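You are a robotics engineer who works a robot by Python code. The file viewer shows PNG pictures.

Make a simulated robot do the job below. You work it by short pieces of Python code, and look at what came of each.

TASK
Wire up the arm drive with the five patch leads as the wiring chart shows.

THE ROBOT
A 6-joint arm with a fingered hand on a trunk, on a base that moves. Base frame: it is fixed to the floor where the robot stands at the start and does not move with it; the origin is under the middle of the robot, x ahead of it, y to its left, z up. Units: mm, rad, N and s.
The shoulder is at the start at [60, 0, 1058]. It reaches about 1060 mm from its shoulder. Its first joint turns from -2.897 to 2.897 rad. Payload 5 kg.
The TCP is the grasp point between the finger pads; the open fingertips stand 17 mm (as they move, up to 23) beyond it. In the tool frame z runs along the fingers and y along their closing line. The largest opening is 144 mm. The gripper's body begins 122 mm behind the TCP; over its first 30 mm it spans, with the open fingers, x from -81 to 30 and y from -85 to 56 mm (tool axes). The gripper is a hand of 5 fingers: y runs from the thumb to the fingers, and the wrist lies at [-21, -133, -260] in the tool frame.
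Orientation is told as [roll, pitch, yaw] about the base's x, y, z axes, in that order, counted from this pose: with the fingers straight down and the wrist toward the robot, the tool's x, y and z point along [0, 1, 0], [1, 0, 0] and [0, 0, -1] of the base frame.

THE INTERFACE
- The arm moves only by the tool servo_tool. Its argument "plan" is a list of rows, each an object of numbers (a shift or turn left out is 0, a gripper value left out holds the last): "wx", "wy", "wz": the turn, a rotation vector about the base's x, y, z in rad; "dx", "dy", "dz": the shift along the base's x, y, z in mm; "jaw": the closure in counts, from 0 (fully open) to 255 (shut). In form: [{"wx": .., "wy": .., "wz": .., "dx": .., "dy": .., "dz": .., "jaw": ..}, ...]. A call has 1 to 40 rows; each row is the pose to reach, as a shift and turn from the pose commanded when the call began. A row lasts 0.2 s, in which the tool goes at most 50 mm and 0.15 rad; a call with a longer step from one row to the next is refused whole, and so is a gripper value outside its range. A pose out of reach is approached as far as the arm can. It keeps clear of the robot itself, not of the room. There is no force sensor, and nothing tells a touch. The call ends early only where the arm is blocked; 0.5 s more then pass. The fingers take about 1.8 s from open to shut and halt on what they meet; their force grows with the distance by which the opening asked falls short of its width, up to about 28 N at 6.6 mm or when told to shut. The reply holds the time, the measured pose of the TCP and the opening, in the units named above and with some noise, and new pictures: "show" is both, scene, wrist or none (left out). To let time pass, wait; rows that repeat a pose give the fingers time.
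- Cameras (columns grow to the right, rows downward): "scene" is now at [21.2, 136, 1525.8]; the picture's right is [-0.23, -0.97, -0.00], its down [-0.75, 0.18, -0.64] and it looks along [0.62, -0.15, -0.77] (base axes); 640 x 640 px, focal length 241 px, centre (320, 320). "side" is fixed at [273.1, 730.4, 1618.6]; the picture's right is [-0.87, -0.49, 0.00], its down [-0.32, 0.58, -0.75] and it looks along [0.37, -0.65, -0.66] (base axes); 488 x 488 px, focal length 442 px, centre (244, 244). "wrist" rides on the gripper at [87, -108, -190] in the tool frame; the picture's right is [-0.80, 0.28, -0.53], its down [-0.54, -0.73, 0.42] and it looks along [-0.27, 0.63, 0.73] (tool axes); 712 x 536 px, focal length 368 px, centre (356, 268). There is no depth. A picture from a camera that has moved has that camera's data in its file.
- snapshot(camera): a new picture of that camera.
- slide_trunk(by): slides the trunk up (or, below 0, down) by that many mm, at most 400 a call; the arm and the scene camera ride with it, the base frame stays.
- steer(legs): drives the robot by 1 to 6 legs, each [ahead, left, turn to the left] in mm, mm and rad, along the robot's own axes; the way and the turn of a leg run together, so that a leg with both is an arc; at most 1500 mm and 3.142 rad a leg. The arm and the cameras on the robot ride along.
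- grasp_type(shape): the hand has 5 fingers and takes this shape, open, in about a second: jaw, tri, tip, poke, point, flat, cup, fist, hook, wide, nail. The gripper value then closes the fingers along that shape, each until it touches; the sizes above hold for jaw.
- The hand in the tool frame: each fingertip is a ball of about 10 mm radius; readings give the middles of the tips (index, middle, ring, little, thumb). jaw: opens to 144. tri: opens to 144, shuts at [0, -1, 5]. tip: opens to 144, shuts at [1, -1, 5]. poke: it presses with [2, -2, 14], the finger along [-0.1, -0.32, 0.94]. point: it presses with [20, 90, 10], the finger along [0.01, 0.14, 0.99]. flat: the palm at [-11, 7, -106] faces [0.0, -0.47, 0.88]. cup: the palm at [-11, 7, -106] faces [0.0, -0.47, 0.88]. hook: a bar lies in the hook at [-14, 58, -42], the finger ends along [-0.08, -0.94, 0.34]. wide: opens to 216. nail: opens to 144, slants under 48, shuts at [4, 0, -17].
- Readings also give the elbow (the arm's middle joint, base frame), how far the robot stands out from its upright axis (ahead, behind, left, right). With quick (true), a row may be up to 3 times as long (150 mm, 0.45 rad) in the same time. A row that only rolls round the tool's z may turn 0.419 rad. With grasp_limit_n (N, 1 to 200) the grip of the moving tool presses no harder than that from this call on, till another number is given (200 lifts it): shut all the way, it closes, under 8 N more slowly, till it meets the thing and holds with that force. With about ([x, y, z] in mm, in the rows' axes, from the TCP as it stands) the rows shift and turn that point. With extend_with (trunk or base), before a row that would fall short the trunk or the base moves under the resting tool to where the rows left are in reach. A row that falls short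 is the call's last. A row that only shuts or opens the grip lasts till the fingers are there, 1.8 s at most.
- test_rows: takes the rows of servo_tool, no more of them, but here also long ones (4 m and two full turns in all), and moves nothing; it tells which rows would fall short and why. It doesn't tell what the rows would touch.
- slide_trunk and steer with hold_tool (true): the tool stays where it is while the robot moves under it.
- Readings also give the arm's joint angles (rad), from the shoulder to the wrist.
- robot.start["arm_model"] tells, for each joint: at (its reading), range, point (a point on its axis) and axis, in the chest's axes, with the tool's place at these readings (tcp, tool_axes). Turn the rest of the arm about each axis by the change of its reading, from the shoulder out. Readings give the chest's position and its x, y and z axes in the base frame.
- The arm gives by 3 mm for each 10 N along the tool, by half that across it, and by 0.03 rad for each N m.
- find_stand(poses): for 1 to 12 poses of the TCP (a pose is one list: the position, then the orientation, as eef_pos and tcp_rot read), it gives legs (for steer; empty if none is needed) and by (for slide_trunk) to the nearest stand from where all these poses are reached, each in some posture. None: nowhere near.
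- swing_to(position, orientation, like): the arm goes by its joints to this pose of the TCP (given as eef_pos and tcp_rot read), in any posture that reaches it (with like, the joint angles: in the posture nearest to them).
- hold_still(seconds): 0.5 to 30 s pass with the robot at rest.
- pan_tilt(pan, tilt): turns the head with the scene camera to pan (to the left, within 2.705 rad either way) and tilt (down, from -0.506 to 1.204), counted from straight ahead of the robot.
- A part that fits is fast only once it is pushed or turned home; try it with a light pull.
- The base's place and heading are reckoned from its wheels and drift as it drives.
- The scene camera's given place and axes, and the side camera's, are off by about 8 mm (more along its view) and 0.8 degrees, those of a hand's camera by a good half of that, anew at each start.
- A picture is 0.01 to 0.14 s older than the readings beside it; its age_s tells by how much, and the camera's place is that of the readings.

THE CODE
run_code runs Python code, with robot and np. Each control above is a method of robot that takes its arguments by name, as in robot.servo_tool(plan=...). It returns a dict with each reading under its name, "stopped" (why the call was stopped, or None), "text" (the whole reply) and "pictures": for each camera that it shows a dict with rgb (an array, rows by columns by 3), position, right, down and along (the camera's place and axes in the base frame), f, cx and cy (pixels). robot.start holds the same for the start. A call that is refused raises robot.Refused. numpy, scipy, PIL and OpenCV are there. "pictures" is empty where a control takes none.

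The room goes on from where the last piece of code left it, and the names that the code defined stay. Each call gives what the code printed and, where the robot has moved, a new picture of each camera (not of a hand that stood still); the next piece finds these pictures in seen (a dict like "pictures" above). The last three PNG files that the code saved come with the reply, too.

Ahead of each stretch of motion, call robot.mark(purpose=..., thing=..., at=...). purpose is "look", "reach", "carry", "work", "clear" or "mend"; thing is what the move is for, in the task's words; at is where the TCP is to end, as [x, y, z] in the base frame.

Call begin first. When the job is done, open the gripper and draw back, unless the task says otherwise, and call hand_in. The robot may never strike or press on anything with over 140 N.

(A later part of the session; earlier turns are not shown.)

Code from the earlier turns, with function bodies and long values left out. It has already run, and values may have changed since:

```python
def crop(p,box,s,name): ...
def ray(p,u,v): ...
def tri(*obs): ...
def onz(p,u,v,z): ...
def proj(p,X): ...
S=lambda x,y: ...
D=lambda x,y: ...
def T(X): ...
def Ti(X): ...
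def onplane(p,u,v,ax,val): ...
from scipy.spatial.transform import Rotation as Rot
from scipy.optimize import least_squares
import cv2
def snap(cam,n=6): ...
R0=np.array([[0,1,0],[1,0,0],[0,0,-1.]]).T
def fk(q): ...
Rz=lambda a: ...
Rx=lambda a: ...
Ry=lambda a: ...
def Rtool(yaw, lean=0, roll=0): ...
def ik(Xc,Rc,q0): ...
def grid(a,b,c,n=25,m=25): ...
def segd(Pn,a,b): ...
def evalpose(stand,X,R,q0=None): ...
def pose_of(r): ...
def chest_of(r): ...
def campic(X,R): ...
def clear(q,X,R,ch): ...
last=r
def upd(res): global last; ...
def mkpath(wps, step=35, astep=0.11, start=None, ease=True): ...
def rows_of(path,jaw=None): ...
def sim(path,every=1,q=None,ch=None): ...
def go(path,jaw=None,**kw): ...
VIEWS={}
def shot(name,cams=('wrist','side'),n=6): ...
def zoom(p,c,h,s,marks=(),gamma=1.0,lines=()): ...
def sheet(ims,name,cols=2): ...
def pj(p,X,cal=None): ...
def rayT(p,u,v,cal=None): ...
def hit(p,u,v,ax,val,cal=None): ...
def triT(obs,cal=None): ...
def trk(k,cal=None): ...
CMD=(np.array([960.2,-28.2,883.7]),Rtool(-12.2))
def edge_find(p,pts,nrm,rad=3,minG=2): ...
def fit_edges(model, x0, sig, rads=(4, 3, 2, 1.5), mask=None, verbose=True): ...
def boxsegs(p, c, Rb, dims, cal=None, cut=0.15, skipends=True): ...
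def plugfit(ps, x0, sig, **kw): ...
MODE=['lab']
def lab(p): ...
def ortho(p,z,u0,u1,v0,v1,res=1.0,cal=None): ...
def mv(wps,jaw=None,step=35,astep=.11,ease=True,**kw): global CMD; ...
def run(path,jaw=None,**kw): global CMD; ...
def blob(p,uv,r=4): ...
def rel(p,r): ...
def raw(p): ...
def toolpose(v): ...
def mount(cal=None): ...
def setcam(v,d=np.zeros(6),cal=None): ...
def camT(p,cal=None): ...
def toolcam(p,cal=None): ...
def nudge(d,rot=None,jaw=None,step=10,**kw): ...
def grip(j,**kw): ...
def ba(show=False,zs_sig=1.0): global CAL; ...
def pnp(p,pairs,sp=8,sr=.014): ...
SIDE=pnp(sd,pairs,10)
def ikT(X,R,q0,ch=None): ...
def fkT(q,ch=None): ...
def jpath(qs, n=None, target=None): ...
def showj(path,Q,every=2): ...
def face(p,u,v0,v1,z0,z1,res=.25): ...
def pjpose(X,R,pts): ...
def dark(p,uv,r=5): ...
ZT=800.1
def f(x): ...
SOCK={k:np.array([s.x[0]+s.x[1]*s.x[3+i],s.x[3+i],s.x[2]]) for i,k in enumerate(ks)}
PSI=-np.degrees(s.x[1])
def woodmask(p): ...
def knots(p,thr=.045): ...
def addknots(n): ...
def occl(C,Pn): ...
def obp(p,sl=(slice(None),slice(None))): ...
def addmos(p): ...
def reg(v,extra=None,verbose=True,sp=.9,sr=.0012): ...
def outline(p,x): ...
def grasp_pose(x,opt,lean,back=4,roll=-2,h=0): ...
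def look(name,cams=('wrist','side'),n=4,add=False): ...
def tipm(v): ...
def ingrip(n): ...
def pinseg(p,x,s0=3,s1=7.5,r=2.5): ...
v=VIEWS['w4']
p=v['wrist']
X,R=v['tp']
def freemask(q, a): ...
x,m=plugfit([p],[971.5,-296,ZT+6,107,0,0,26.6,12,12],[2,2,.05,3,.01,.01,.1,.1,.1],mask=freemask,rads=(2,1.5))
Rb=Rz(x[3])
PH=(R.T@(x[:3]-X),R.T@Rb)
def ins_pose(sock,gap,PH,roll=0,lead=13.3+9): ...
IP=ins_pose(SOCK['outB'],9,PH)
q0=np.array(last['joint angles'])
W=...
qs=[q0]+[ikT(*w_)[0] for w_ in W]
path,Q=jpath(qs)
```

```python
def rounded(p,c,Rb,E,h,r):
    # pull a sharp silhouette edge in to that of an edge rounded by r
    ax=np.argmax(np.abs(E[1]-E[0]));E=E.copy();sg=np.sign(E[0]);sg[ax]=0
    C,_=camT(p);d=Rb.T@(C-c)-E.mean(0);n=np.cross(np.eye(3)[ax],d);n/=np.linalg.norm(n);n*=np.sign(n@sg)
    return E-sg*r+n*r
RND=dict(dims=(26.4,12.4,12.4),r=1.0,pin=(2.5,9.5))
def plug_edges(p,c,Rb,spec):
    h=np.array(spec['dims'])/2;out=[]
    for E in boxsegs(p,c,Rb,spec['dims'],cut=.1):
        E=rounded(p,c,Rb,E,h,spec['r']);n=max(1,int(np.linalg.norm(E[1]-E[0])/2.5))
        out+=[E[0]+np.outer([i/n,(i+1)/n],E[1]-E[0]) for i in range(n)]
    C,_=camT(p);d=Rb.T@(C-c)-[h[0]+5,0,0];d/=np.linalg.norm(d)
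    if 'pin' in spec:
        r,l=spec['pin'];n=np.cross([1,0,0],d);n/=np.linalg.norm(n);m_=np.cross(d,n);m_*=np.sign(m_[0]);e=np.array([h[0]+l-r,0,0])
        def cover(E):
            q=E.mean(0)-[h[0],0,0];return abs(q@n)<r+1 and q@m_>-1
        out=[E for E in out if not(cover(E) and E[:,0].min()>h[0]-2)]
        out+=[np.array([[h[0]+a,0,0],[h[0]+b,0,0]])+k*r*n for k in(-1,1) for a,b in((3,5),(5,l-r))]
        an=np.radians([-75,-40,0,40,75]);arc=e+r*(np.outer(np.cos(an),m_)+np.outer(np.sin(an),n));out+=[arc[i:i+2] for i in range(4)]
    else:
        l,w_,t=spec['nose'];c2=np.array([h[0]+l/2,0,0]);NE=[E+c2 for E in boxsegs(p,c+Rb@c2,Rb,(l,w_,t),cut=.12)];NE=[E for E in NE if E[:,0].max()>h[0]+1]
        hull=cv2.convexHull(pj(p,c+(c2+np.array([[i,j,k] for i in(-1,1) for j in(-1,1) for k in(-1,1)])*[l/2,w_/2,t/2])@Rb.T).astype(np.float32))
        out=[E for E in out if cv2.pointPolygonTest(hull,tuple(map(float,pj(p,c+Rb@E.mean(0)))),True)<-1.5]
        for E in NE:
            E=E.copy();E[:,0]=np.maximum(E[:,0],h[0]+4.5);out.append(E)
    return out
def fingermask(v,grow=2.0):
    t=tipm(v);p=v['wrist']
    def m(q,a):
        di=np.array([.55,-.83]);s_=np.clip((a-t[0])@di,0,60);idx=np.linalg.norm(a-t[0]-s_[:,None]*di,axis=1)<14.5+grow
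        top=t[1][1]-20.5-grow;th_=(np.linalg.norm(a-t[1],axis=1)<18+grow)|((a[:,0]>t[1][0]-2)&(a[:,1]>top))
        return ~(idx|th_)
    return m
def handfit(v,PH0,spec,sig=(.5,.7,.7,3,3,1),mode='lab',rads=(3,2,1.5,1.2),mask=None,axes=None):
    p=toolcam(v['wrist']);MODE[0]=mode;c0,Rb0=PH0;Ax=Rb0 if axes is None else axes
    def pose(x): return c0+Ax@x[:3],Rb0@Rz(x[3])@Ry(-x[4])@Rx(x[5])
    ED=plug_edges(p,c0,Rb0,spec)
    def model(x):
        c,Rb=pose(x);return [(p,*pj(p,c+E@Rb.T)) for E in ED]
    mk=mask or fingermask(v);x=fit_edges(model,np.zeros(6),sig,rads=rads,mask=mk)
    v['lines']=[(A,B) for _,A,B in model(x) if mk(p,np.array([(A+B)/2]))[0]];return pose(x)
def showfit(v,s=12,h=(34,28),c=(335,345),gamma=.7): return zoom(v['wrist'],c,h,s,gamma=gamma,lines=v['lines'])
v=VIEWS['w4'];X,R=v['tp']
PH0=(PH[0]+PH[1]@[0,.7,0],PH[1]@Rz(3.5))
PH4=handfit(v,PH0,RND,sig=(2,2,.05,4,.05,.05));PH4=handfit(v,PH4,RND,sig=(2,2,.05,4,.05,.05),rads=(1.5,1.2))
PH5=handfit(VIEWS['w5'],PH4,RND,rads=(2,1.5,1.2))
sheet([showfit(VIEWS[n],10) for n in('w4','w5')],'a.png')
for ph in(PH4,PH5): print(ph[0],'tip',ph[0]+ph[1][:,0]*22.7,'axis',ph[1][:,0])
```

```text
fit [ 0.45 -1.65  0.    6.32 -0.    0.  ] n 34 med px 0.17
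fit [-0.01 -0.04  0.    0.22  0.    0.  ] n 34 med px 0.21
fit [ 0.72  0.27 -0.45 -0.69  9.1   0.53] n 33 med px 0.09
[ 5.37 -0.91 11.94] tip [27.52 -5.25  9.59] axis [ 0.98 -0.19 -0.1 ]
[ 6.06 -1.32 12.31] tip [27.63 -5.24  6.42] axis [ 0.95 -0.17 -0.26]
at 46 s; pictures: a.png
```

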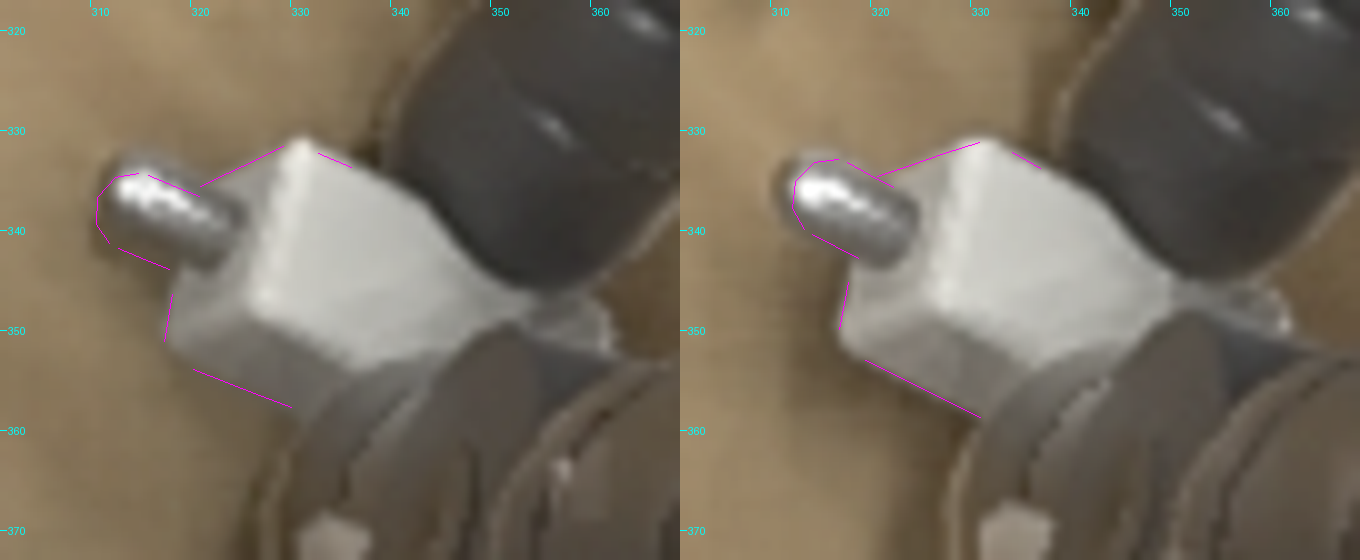

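```python
def kp_round(L=26,W=12,H=12,pc=7.3,e=.4):
    a,b,c=L/2-e,W/2-e,H/2-e
    return {'tip':[L/2+pc,0,0],'base':[L/2,0,0],'TFF':[a,-b,c],'TFN':[a,b,c],'BFN':[a,b,-c],'TRF':[-a,-b,c],'TRN':[-a,b,c],'BRN':[-a,b,-c],'BFF':[a,-b,-c]}
obs={'TFF':(327.6,331.1),'TFN':(321.6,346.7),'BFN':(313.1,350.9),'TRF':(358.4,349.4),'tip':(310.9,335),'base':(318.9,340.2)}
p=VIEWS['w1']['wrist']
def f(x):
    K=kp_round(*x[3:]);return np.concatenate([pj(p,np.array([x[0],x[1],ZT+x[5]/2])+Rz(x[2])@K[k])-uv for k,uv in obs.items()])
s=least_squares(f,[971,-296,107,26,12,12,7.3]);print(s.x,s.fun)
KR=kp_round(*s.x[3:])
def ptfit(v,PH0,K,obs,sig=(.5,.7,.7,4,4,1.5),spx=.35):
    p=toolcam(v['wrist']);c0,Rb0=PH0
    def pose(x): return c0+Rb0@x[:3],Rb0@Rz(x[3])@Ry(-x[4])@Rx(x[5])
    def f(x):
        c,Rb=pose(x);return np.r_[np.concatenate([(pj(p,c+Rb@K[k])-uv)/spx for k,uv in obs.items()]),x/np.array(sig)]
    s=least_squares(f,np.zeros(6));c,Rb=pose(s.x);print('ptfit',s.x,'res',(s.fun[:-6]*spx).round(1))
    v['marks']=[pj(p,c+Rb@K[k]) for k in obs];return c,Rb
PH4=ptfit(VIEWS['w4'],PH,KR,{'TFF':(331,331),'TFN':(326.3,347.8),'BFN':(317.4,351),'TRF':(361.5,348),'tip':(315,336.2),'base':(322.2,340.4)},sig=(3,3,.1,10,.3,.3))
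PH5=ptfit(VIEWS['w5'],PH4,KR,{'TFF':(330.8,331),'TFN':(326,347.8),'BFN':(316.8,351.5),'TRF':(360.8,347.7),'tip':(314.4,336.2),'base':(321.5,340.4)})
for ph in(PH4,PH5): print(ph[0],'tip',ph[0]+ph[1][:,0]*22.7,'axis',ph[1][:,0])
sheet([zoom(VIEWS[n]['wrist'],(335,345),(34,28),10,gamma=.7,marks=VIEWS[n]['marks']) for n in('w4','w5')],'a.png')
```

```text
[ 971.53 -296.14  107.77   28.23   13.05   11.65    7.25] [-0.49 -0.53  0.29 -0.01 -0.2  -0.08 -0.13  0.22 -0.12  0.21  0.64  0.2 ]
ptfit [-0.23 -0.39 -0.02  4.49  0.27 -0.04] res [-0.4 -0.4 -0.1 -0.4 -0.5  0.5  0.8  0.  -0.7 -0.2  1.1  0.4]
ptfit [ 0.4  -0.11 -0.61  1.37  2.9  -0.35] res [-0.5 -0.3  0.2 -0.  -0.6 -0.1  0.2  0.1 -0.4 -0.1  1.3  0.4]
[ 4.58 -1.47 12.02] tip [27.05 -3.64  9.6 ] axis [ 0.99 -0.1  -0.11]
[ 5.06 -1.42 12.59] tip [27.31 -4.09  9.02] axis [ 0.98 -0.12 -0.16]
at 46 s; pictures: a.png
```

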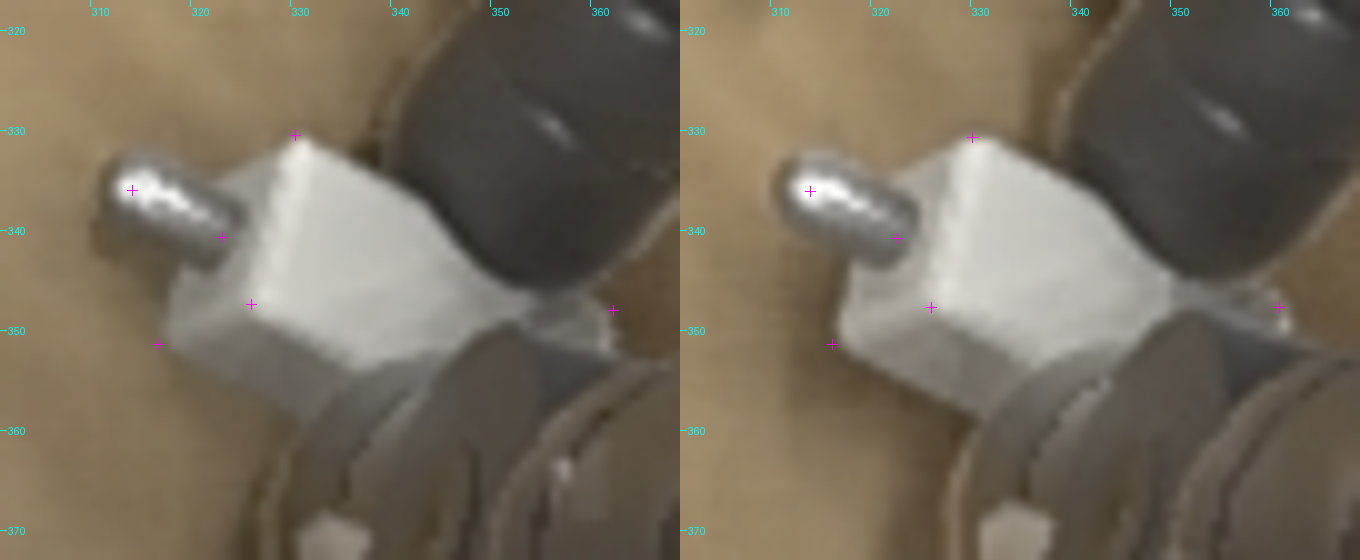

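```python
PH=((PH4[0]+PH5[0])/2,Rot.from_matrix([PH4[1],PH5[1]]).mean().as_matrix());LEAD=23.9
IP=ins_pose(SOCK['outB'],9,PH,lead=LEAD);print(IP[0],Rot.from_matrix(IP[1]@R0.T).as_euler('xyz',degrees=True))
W=[((968,-290,902),Rtool(8,-6,-2),[.35,.55,0,1.9,-1.5,-.3,1.2]),((880,-205,950),Rtool(-48,-6,-2),[0,.4,0,2.1,-1.3,.4,1.8]),(IP[0]+[10,-4,72],Rtool(-91,-7,-2),[-.3,.4,0,2.1,-1.1,.9,2.3]),(IP[0]+[0,0,25],IP[1],[-.3,.6,0,2.1,-1.1,1,2.3]),(*IP,[-.3,.6,0,2.1,-1.1,1,2.3])]
def jplan(W,dq=.22):
    qs=[np.array(last['joint angles'])]
    for w_ in W:
        q,e=ikT(w_[0],w_[1],w_[2] if len(w_)>2 else qs[-1]);assert e<.5,(w_[0],q,e);qs.append(q)
    return jpath(qs)
path,Q=jplan(W);showj(path,Q,4);run(path)
v=shot('w6',n=2);v['side']['CM']=SIDE
zoom(v['wrist'],(335,345),(34,28),14,gamma=.7,marks=VIEWS['w5']['marks']).save('a.png')
zoom(v['side'],(170,220),(100,100),5,gamma=.7).save('b.png')
```

```text
[ 774.87 -124.5   854.85] [ -7.46  -1.67 -95.57]
0 [ 972. -300.  844.] [-6. -2. 16.] [ 0.38  0.69  1.88 -1.33 -0.38  0.94] {'chart1': (122, 156, 180)}
4 [ 971. -297.  878.] [-7. -2. 14.] [ 0.36  0.6   1.93 -1.4  -0.32  1.03] {}
8 [ 966. -288.  906.] [-6. -2.  6.] [ 0.32  0.52  1.98 -1.42 -0.22  1.14] {}
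12 [ 952. -265.  925.] [-5. -1. -7.] [ 0.22  0.43  2.05 -1.42  0.01  1.3 ] {}
16 [ 920. -232.  939.] [ -5.  -0. -27.] [ 0.06  0.35  2.12 -1.39  0.38  1.48] {}
20 [ 880. -205.  950.] [ -6.  -2. -48.] [-0.11  0.31  2.16 -1.35  0.77  1.67] {}
24 [ 822. -160.  945.] [ -6.  -3. -76.] [-0.29  0.36  2.1  -1.16  1.19  1.84] {'chart1': (136, 117, 213)}
28 [ 783. -127.  920.] [ -7.  -2. -92.] [-0.35  0.45  2.05 -1.02  1.34  1.97] {'chart1': (127, 106, 215)}
32 [ 775. -125.  880.] [ -7.  -2. -96.] [-0.35  0.54  2.03 -0.98  1.29  2.06] {'chart1': (110, 112, 223)}
35 [ 775. -125.  855.] [ -7.  -2. -96.] [-0.35  0.6   2.02 -0.98  1.24  2.11] {'chart1': (100, 117, 232)}
t 54.2 stop None X [ 776.4 -124.1  855.8] rpy [ -7.5  -1.6 -95.5] w 4.3 tips [1.9, 11.3, 5.9] [1.3, -15.8, 5.3] q [-0.344, 0.595, 0.0, 2.023, -0.983, 1.244, 2.103] chestz 1176.7
   err [1.5 0.4 0.9] [0.07 0.04 0.12]
at 54 s; pictures: scene, wrist, side, a.png, b.png
```

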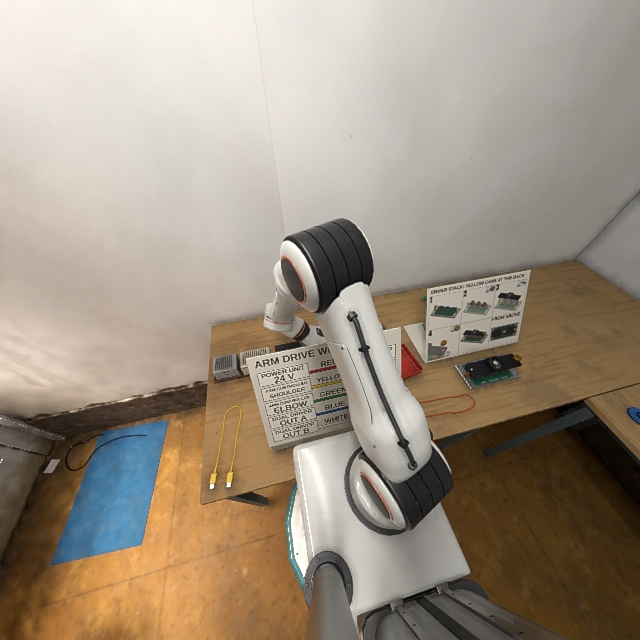

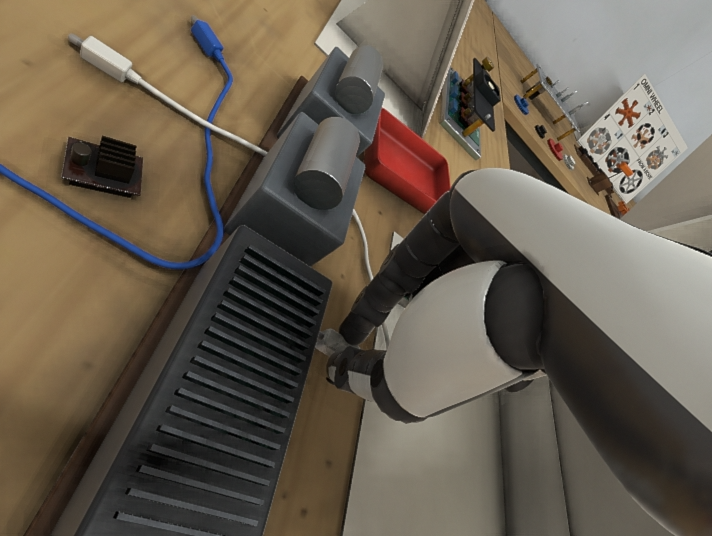

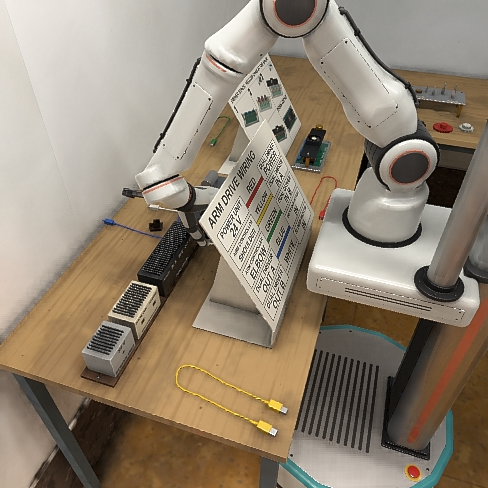

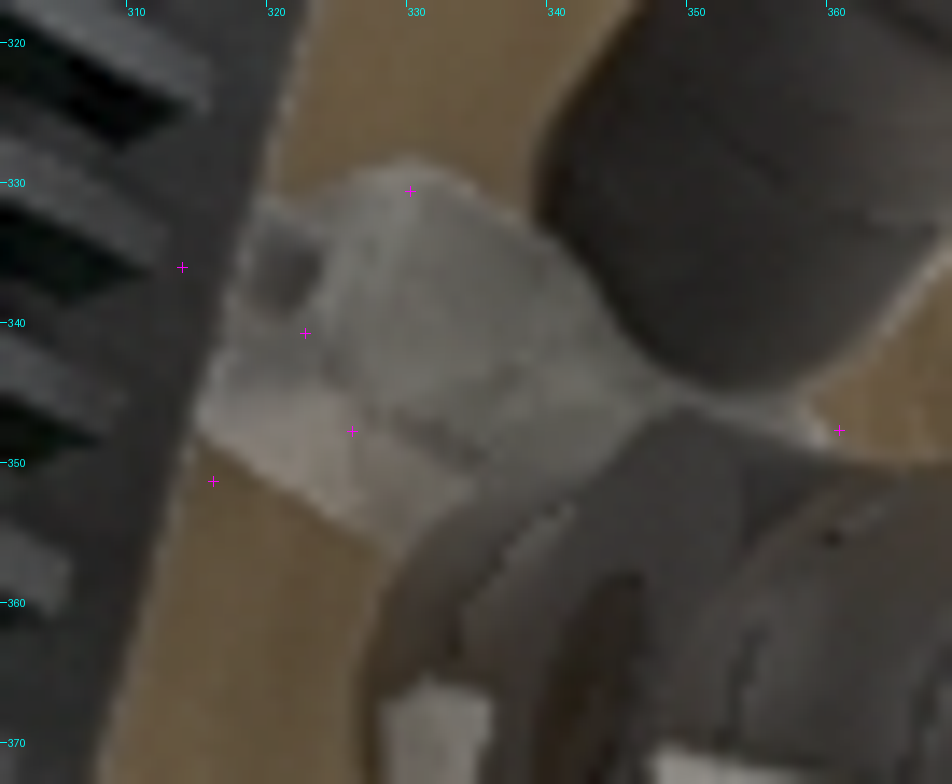

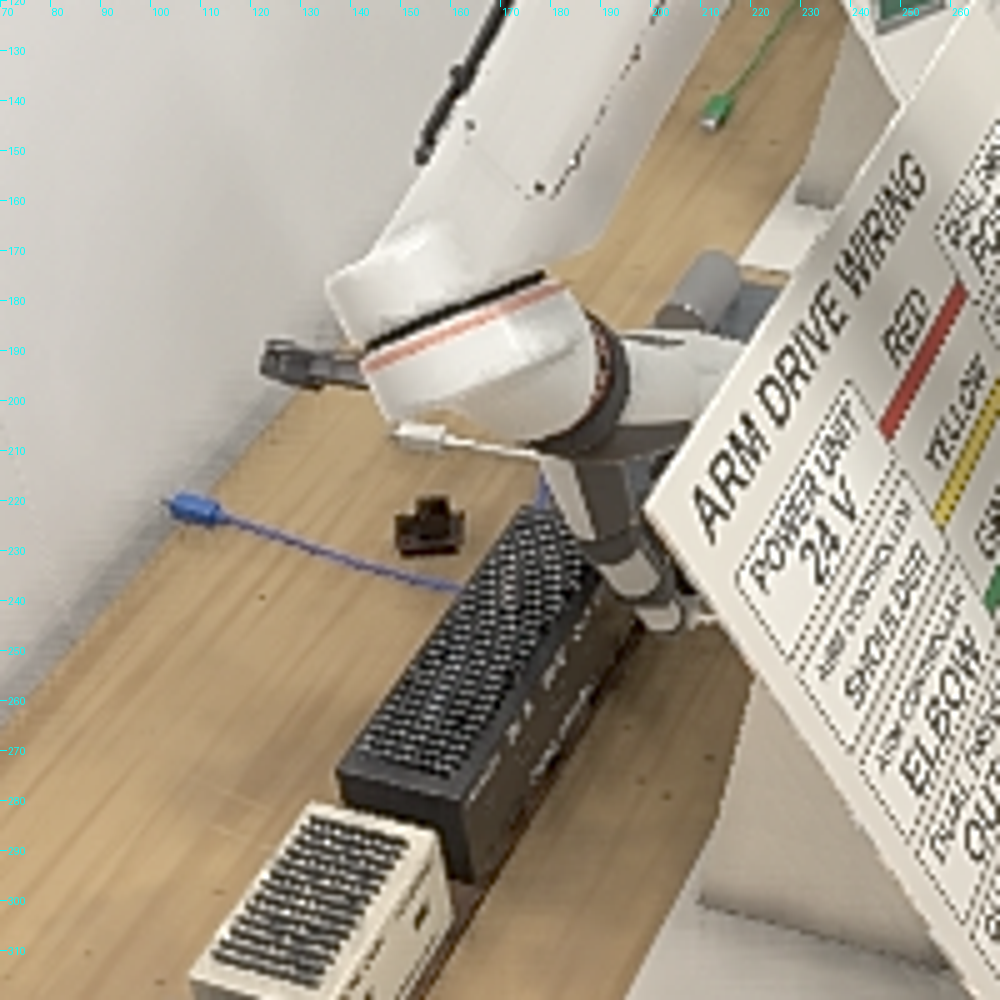

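```python
v=VIEWS['w6'];reg(v)
ph=ptfit(v,PH,KR,{'TFF':(330.2,328.6),'BFN':(314.8,347.3),'TRF':(357.8,346.2),'base':(321.5,336.4)},sig=(2,.7,1,5,4,1.5))
RND=dict(dims=(27.8,12.8,12.2),r=1.0,pin=(2.5,9.8))
fm=fingermask(v)
ph2=handfit(v,ph,RND,sig=(1,.7,.7,3,3,1),mode='chroma',rads=(2,1.5,1.2),mask=lambda q,a:((fm(q,a))&(a[:,0]>325-(a[:,1]-330)*.5))|((a[:,0]>355)&(a[:,1]>345)&(a[:,1]<349)))
X,R=v['tp']
for p_ in(PH,ph,ph2): print(p_[0],p_[1][:,0],'tip world',X+R@(p_[0]+p_[1][:,0]*LEAD)-SOCK['outB'],'axis',R@p_[1][:,0])
zoom(v['wrist'],(335,345),(34,28),14,gamma=.6,marks=v['marks'],lines=v['lines']).save('a.png')
p=v['wrist'];print(hit(p,105,60,2,ZT+6),hit(p,73,41,2,ZT+6),hit(p,206,38,2,ZT+6),hit(p,192,19,2,ZT+6))
```

```text
reg d [-0.88  0.58  0.16] [-0.06 -0.03  0.04] sd [0.08 0.07 0.1 ] ncc 0.89 n 11652 TCP [ 775.88 -123.86  855.76]
ptfit [ 2.58 -0.92 -0.17 -0.22  7.47 -0.88] res [-0.  -1.  -0.4  0.1  0.1  0.2  0.3  0.8]
fit [-0.49  0.21  0.3  -1.52 -2.01  0.01] n 14 med px 0.07
[ 4.82 -1.44 12.31] [ 0.99 -0.11 -0.13] tip world [-7.98  0.66  0.94] axis [1.   0.01 0.  ]
[ 7.49 -0.81 12.15] [ 0.96 -0.1  -0.26] tip world [-5.59 -0.31  3.89] axis [0.99 0.01 0.13]
[ 6.91 -0.97 11.99] [ 0.97 -0.07 -0.23] tip world [-6.03 -0.74  3.29] axis [ 1.   -0.02  0.1 ]
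[1001.67 -253.62  806.1 ] [1020.68 -250.34  806.1 ] [ 971.75 -352.89  806.1 ] [ 989.44 -361.42  806.1 ]
at 54 s; pictures: a.png
```

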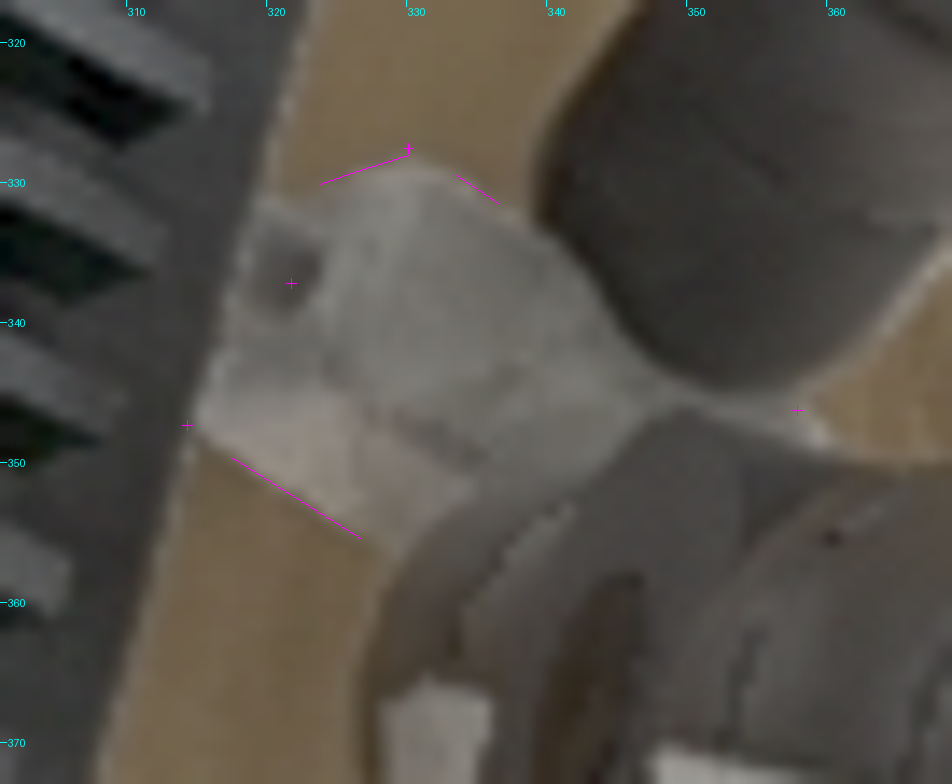

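```python
nudge([-11,0,-1.5],step=8)
v=look('w7',n=4)
zoom(v['wrist'],(335,345),(34,28),14,gamma=.55,marks=VIEWS['w6']['marks']).save('a.png')
zoom(v['side'],(203,240),(22,22),20,gamma=.6).save('b.png')
```

```text
t 55.1 stop None X [ 764.8 -124.1  853.5] rpy [ -7.3  -1.5 -95.4] w 4.6 tips [1.9, 11.3, 5.9] [1.2, -15.9, 3.8] q [-0.354, 0.581, 0.0, 2.058, -0.979, 1.225, 2.131] chestz 1176.7
   err [0.9 0.4 0.1] [ 0.1  -0.2   0.18]
reg d [0.2  0.64 0.45] [-0.06 -0.01  0.08] sd [0.09 0.07 0.12] ncc 0.88 n 10970 TCP [ 764.94 -123.64  853.79]
at 55 s; pictures: scene, wrist, side, a.png, b.png
```

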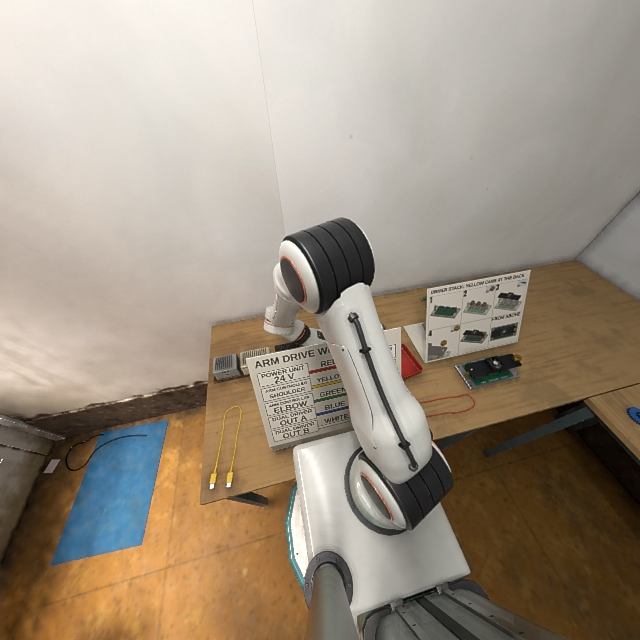

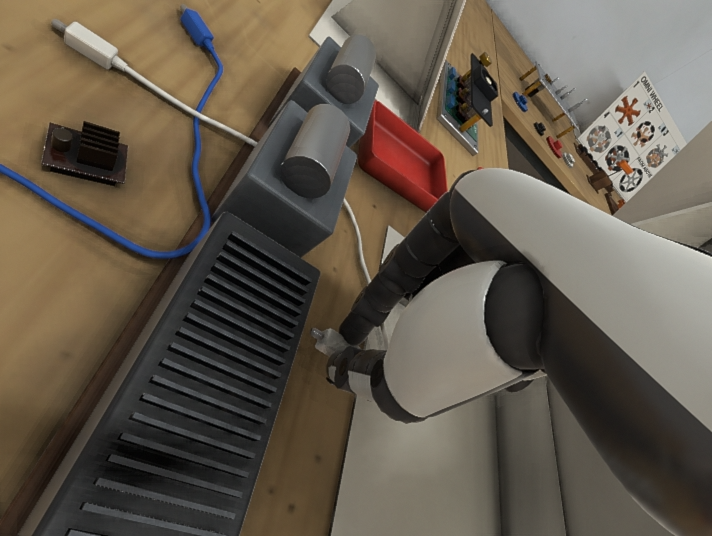

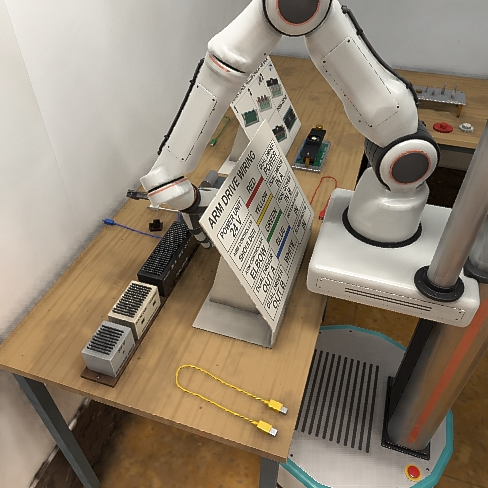

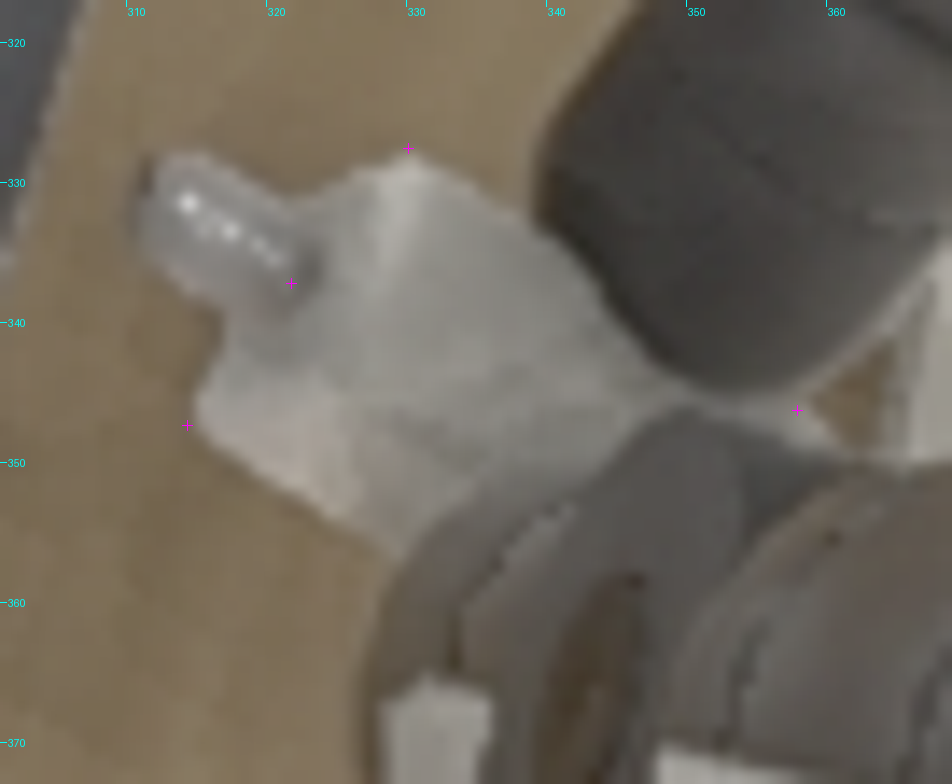

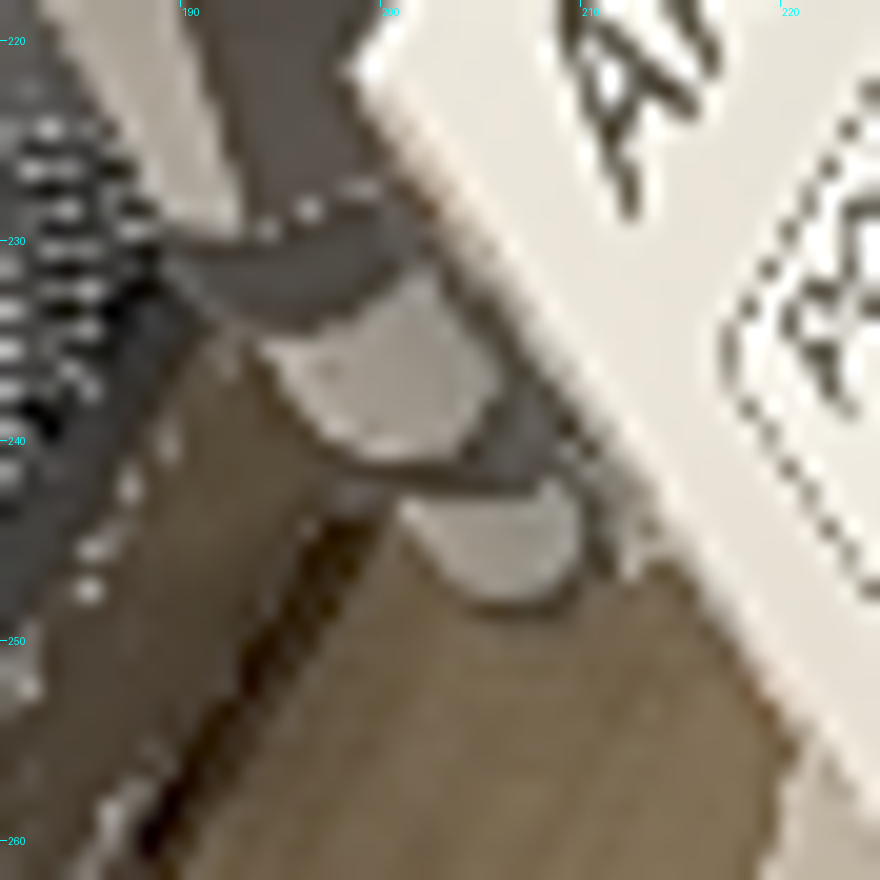

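```python
def stretch(p,lo,hi):
    q=dict(p);q['rgb']=np.clip((p['rgb'].astype(float)-lo)/(hi-lo)*255,0,255).astype(np.uint8);return q
sheet([zoom(stretch(VIEWS[n]['wrist'],10,hi),(356,347),(14,12),24) for n,hi in(('w4',190),('w5',190),('w6',130),('w7',140))],'a.png')
v=VIEWS['w7'];X,R=v['tp']
for trf in((357.8,346.2),(360.3,349)):
    ph=ptfit(v,PH4,KR,{'TFF':(330.2,328.4),'BFN':(315,347.3),'TRF':trf,'base':(321.3,336.4),'tip':(314.0,331.7)},sig=(1.5,.5,.7,6,6,1.5))
    print(ph[0],ph[1][:,0],'tip world',X+R@(ph[0]+ph[1][:,0]*LEAD)-SOCK['outB'],'axis',R@ph[1][:,0])
```

```text
ptfit [ 3.04 -0.71  0.01  0.25  9.14 -0.32] res [ 0.  -0.9 -0.6  0.1  0.1  0.2  0.6  0.7 -0.1  0.2]
[ 7.65 -1.04 11.7 ] [ 0.96 -0.09 -0.26] tip world [-16.28   0.07   2.49] axis [0.99 0.01 0.14]
ptfit [ 1.83 -0.31 -0.16 -5.4   2.22 -0.72] res [ 0.1 -0.6 -0.3  0.1 -0.   0.   0.7  0.9 -0.4 -0.3]
[ 6.44 -1.34 11.99] [ 0.99 -0.   -0.14] tip world [-17.36  -1.87  -0.53] axis [ 1.   -0.09  0.02]
at 55 s; pictures: a.png
```

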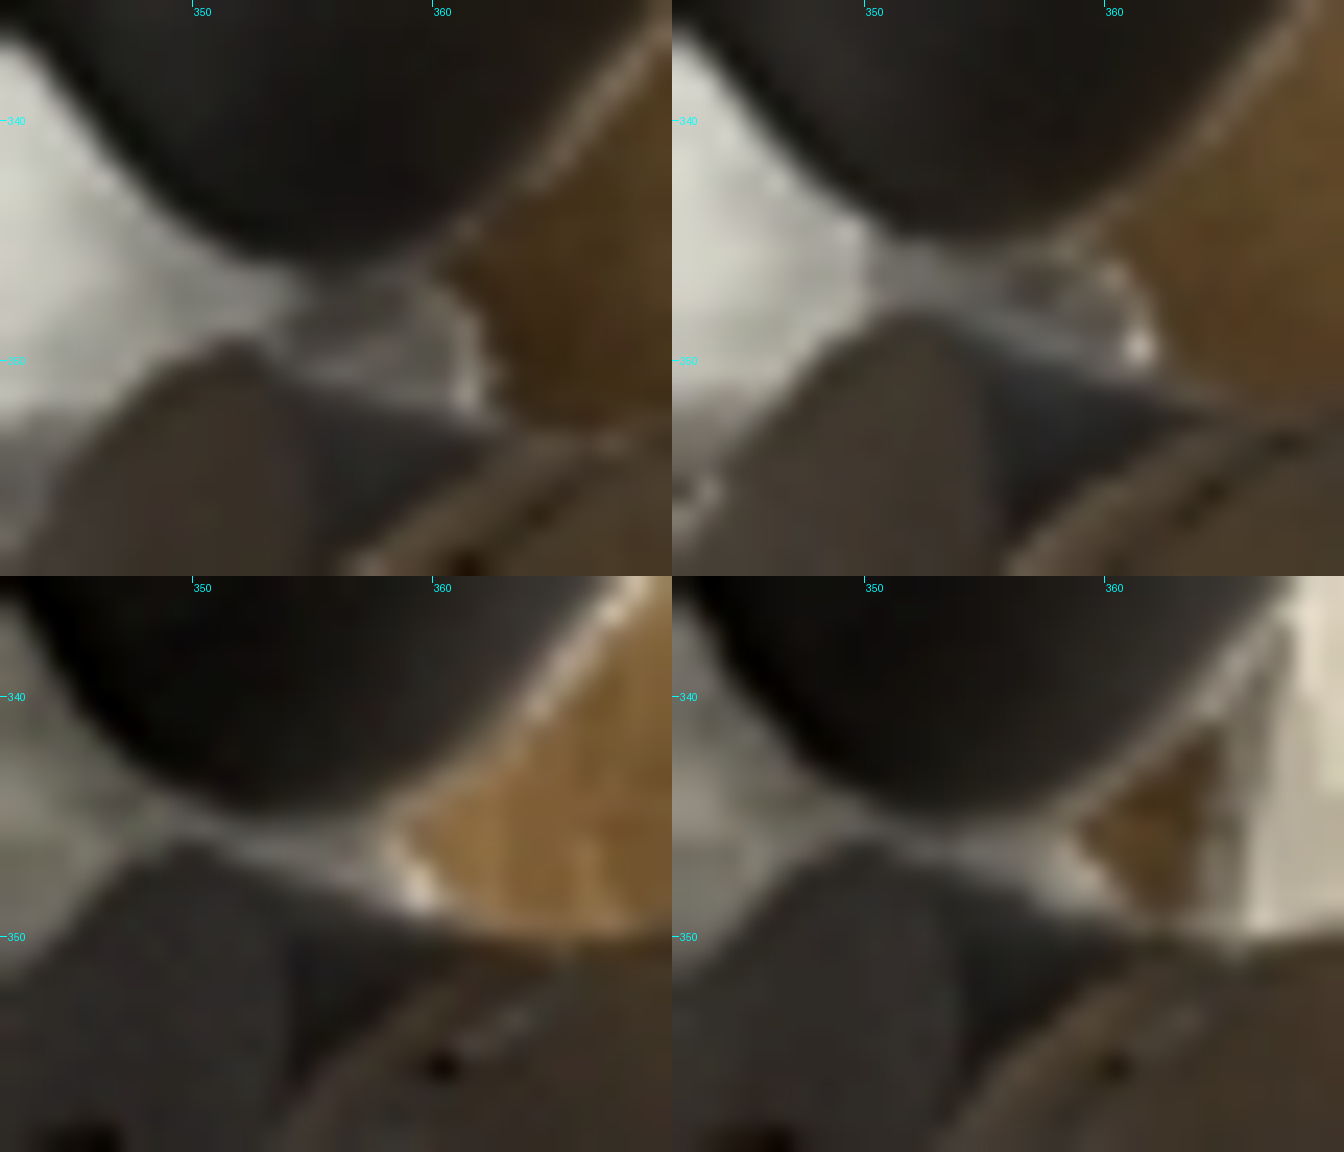

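```python
PH=ptfit(v,PH4,KR,{'TFF':(330.2,328.4),'BFN':(315,347.3),'TRF':(360,348.4),'base':(321.3,336.4),'tip':(314.0,331.7)},sig=(1.5,.5,.7,6,6,1.5))
AX=Rz(PSI)@[1,0,0]
def aim(v,PH,sock,gap,lead=None,turn=True,roll=None):
    # commanded pose that puts the pin tip gap mm in front of the socket, from the registered actual pose
    lead=LEAD if lead is None else lead;X,R=v['tp'];tip=PH[0]+PH[1][:,0]*lead;a=R@PH[1][:,0]
    dR=np.eye(3)
    if turn:
        dR=Rot.from_rotvec(np.cross(a,AX)).as_matrix()
        if roll is not None: dR=Rz(PSI)@Rx(roll)@(R@PH[1]).T
    Xn=sock-AX*gap-dR@R@tip
    print('tip now',X+R@tip-sock,'axis',a,'move',Xn-X,np.degrees(Rot.from_matrix(dR).as_rotvec()))
    return CMD[0]+Xn-X,dR@CMD[1]
def tiperr(v,PH,sock,lead=None):
    X,R=v['tp'];return X+R@(PH[0]+PH[1][:,0]*(LEAD if lead is None else lead))-sock
robot.mark(purpose='work',thing='white lead into the dual driver OUT B',at=list(Ti([796,-123,854])))
A=aim(v,PH,SOCK['outB'],1.5)
mv([(A[0]-AX*6,A[1]),A],step=6)
v=look('w8',n=3);print(tiperr(v,PH,SOCK['outB']))
def cmp(*ns,g=.55): sheet([zoom(VIEWS[n]['wrist'],(340,347),(32,26),10,gamma=g,marks=VIEWS[ns[0]].get('marks',())) for n in ns],'a.png')
cmp('w7','w8')
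```

```text
ptfit [ 2.02 -0.41 -0.08 -4.26  3.33 -0.73] res [ 0.1 -0.7 -0.4  0.1 -0.   0.1  0.7  0.8 -0.4 -0.2]
tip now [-17.14  -1.5    0.  ] axis [ 1.   -0.07  0.04] move [16.08 -0.83  1.04] [-0.02  2.08  4.62]
t 56.5 stop None X [ 780.7 -125.2  853.4] rpy [ -9.3  -1.7 -90.9] w 4.6 tips [1.9, 11.3, 5.9] [1.2, -15.9, 3.8] q [-0.346, 0.604, 0.0, 2.012, -1.007, 1.239, 2.04] chestz 1176.7
   err [ 0.7  0.2 -1. ] [ 0.14 -0.26  0.03]
reg d [-0.52  0.77  0.5 ] [-0.04 -0.   -0.01] sd [0.08 0.13 0.16] ncc 0.89 n 11636 TCP [ 780.4  -124.04  854.52]
[-2.09  0.27 -0.26]
at 57 s; pictures: scene, wrist, side, a.png
```

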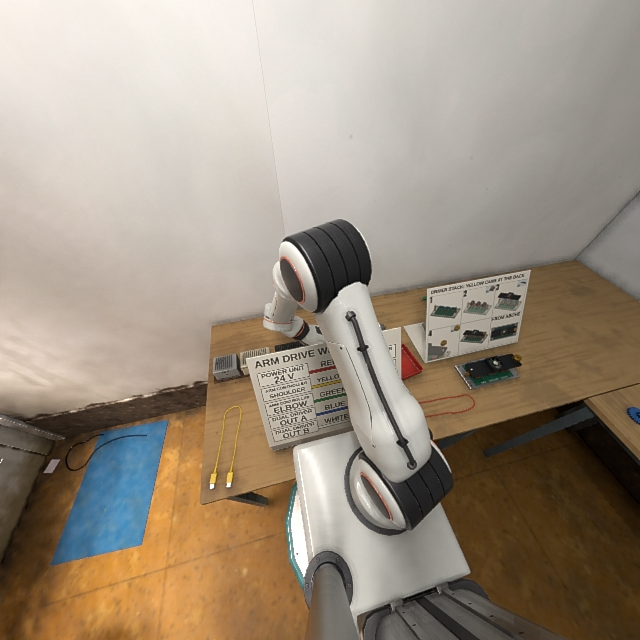

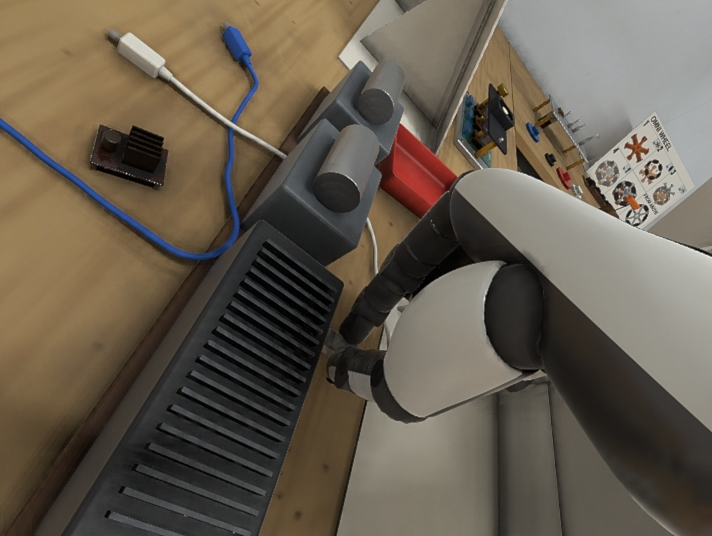

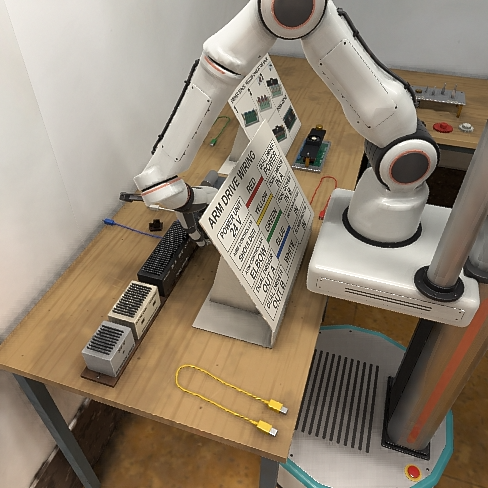

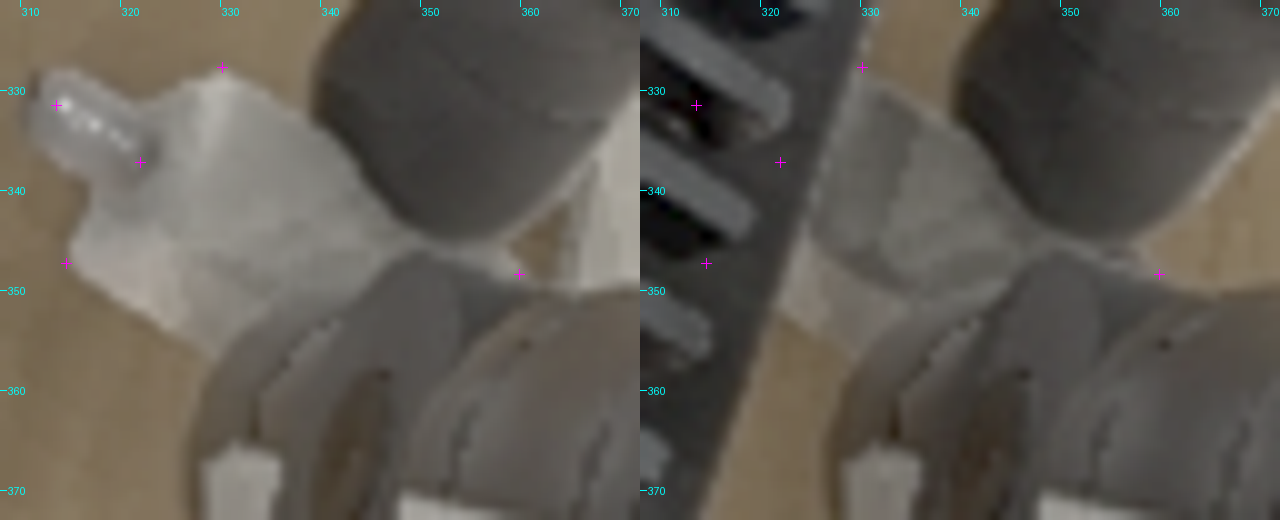

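```python
nudge(AX*6+[0,-.25,.25],step=2.5)
v=look('w9',n=3);print(tiperr(v,PH,SOCK['outB']))
cmp('w8','w9')
```

```text
t 57.4 stop None X [ 786.3 -123.8  856. ] rpy [ -9.3  -1.7 -91. ] w 4.6 tips [1.8, 11.1, 5.9] [1.2, -15.9, 3.8] q [-0.34, 0.614, 0.0, 1.991, -1.009, 1.25, 2.026] chestz 1176.7
   err [0.3 1.7 1.4] [ 0.08 -0.26 -0.09]
reg d [-1.31  0.57 -0.65] [-0.06 -0.03  0.05] sd [0.07 0.12 0.12] ncc 0.89 n 12041 TCP [ 785.93 -124.23  854.8 ]
[3.44 0.06 0.  ]
at 57 s; pictures: scene, wrist, side, a.png
```

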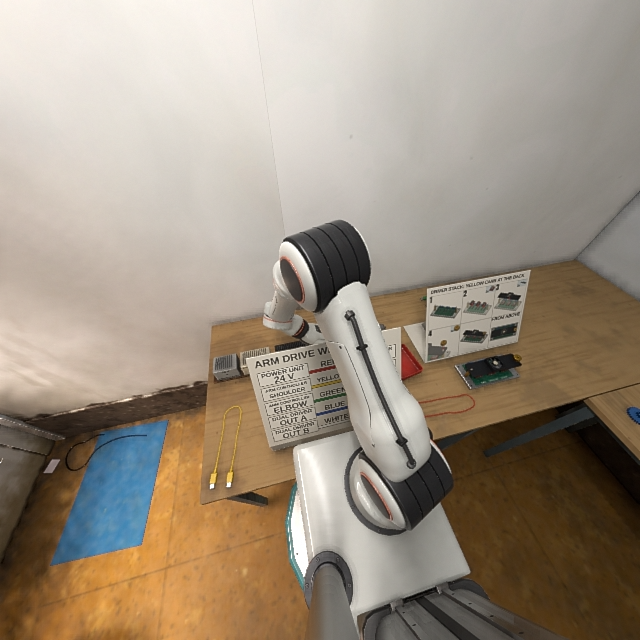

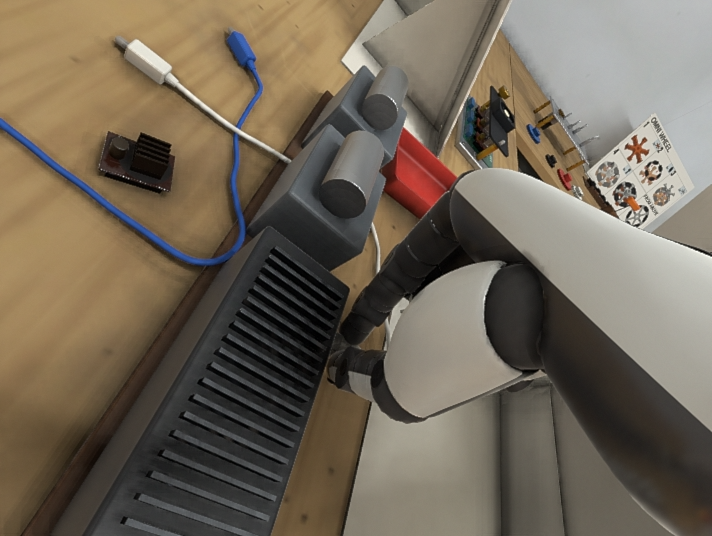

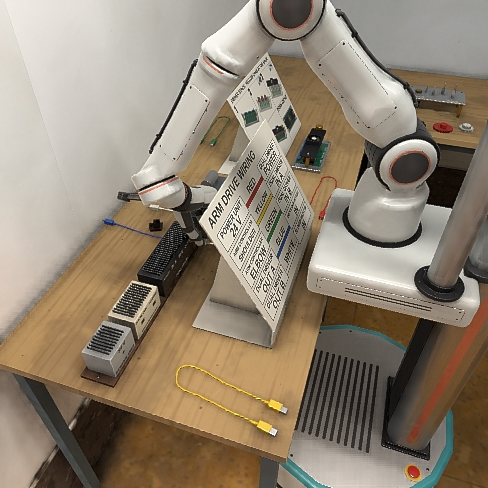

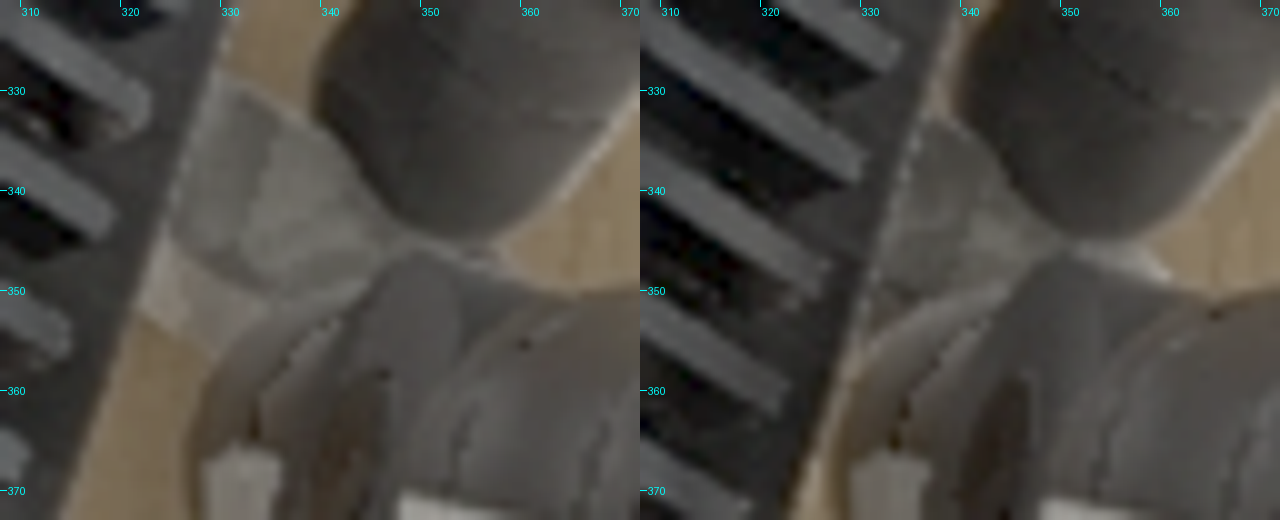

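```python
nudge(AX*9,step=3)
v=look('w10',n=3);print(tiperr(v,PH,SOCK['outB']))
cmp('w9','w10')
```

```text
t 58.4 stop None X [ 789.6 -126.   855.8] rpy [ -9.7  -1.9 -91.2] w 4.4 tips [1.9, 12.7, 6.0] [-0.8, -14.9, 3.7] q [-0.335, 0.623, 0.0, 1.972, -1.011, 1.264, 2.009] chestz 1178.1
   err [-5.4 -0.5  1.2] [-0.08  0.14 -0.27]
reg d [-0.22  0.78 -0.7 ] [-0.04 -0.08 -0.01] sd [0.07 0.09 0.11] ncc 0.9 n 12381 TCP [ 790.17 -125.11  855.73]
[ 7.61 -0.95  0.79]
at 58 s; pictures: scene, wrist, side, a.png
```

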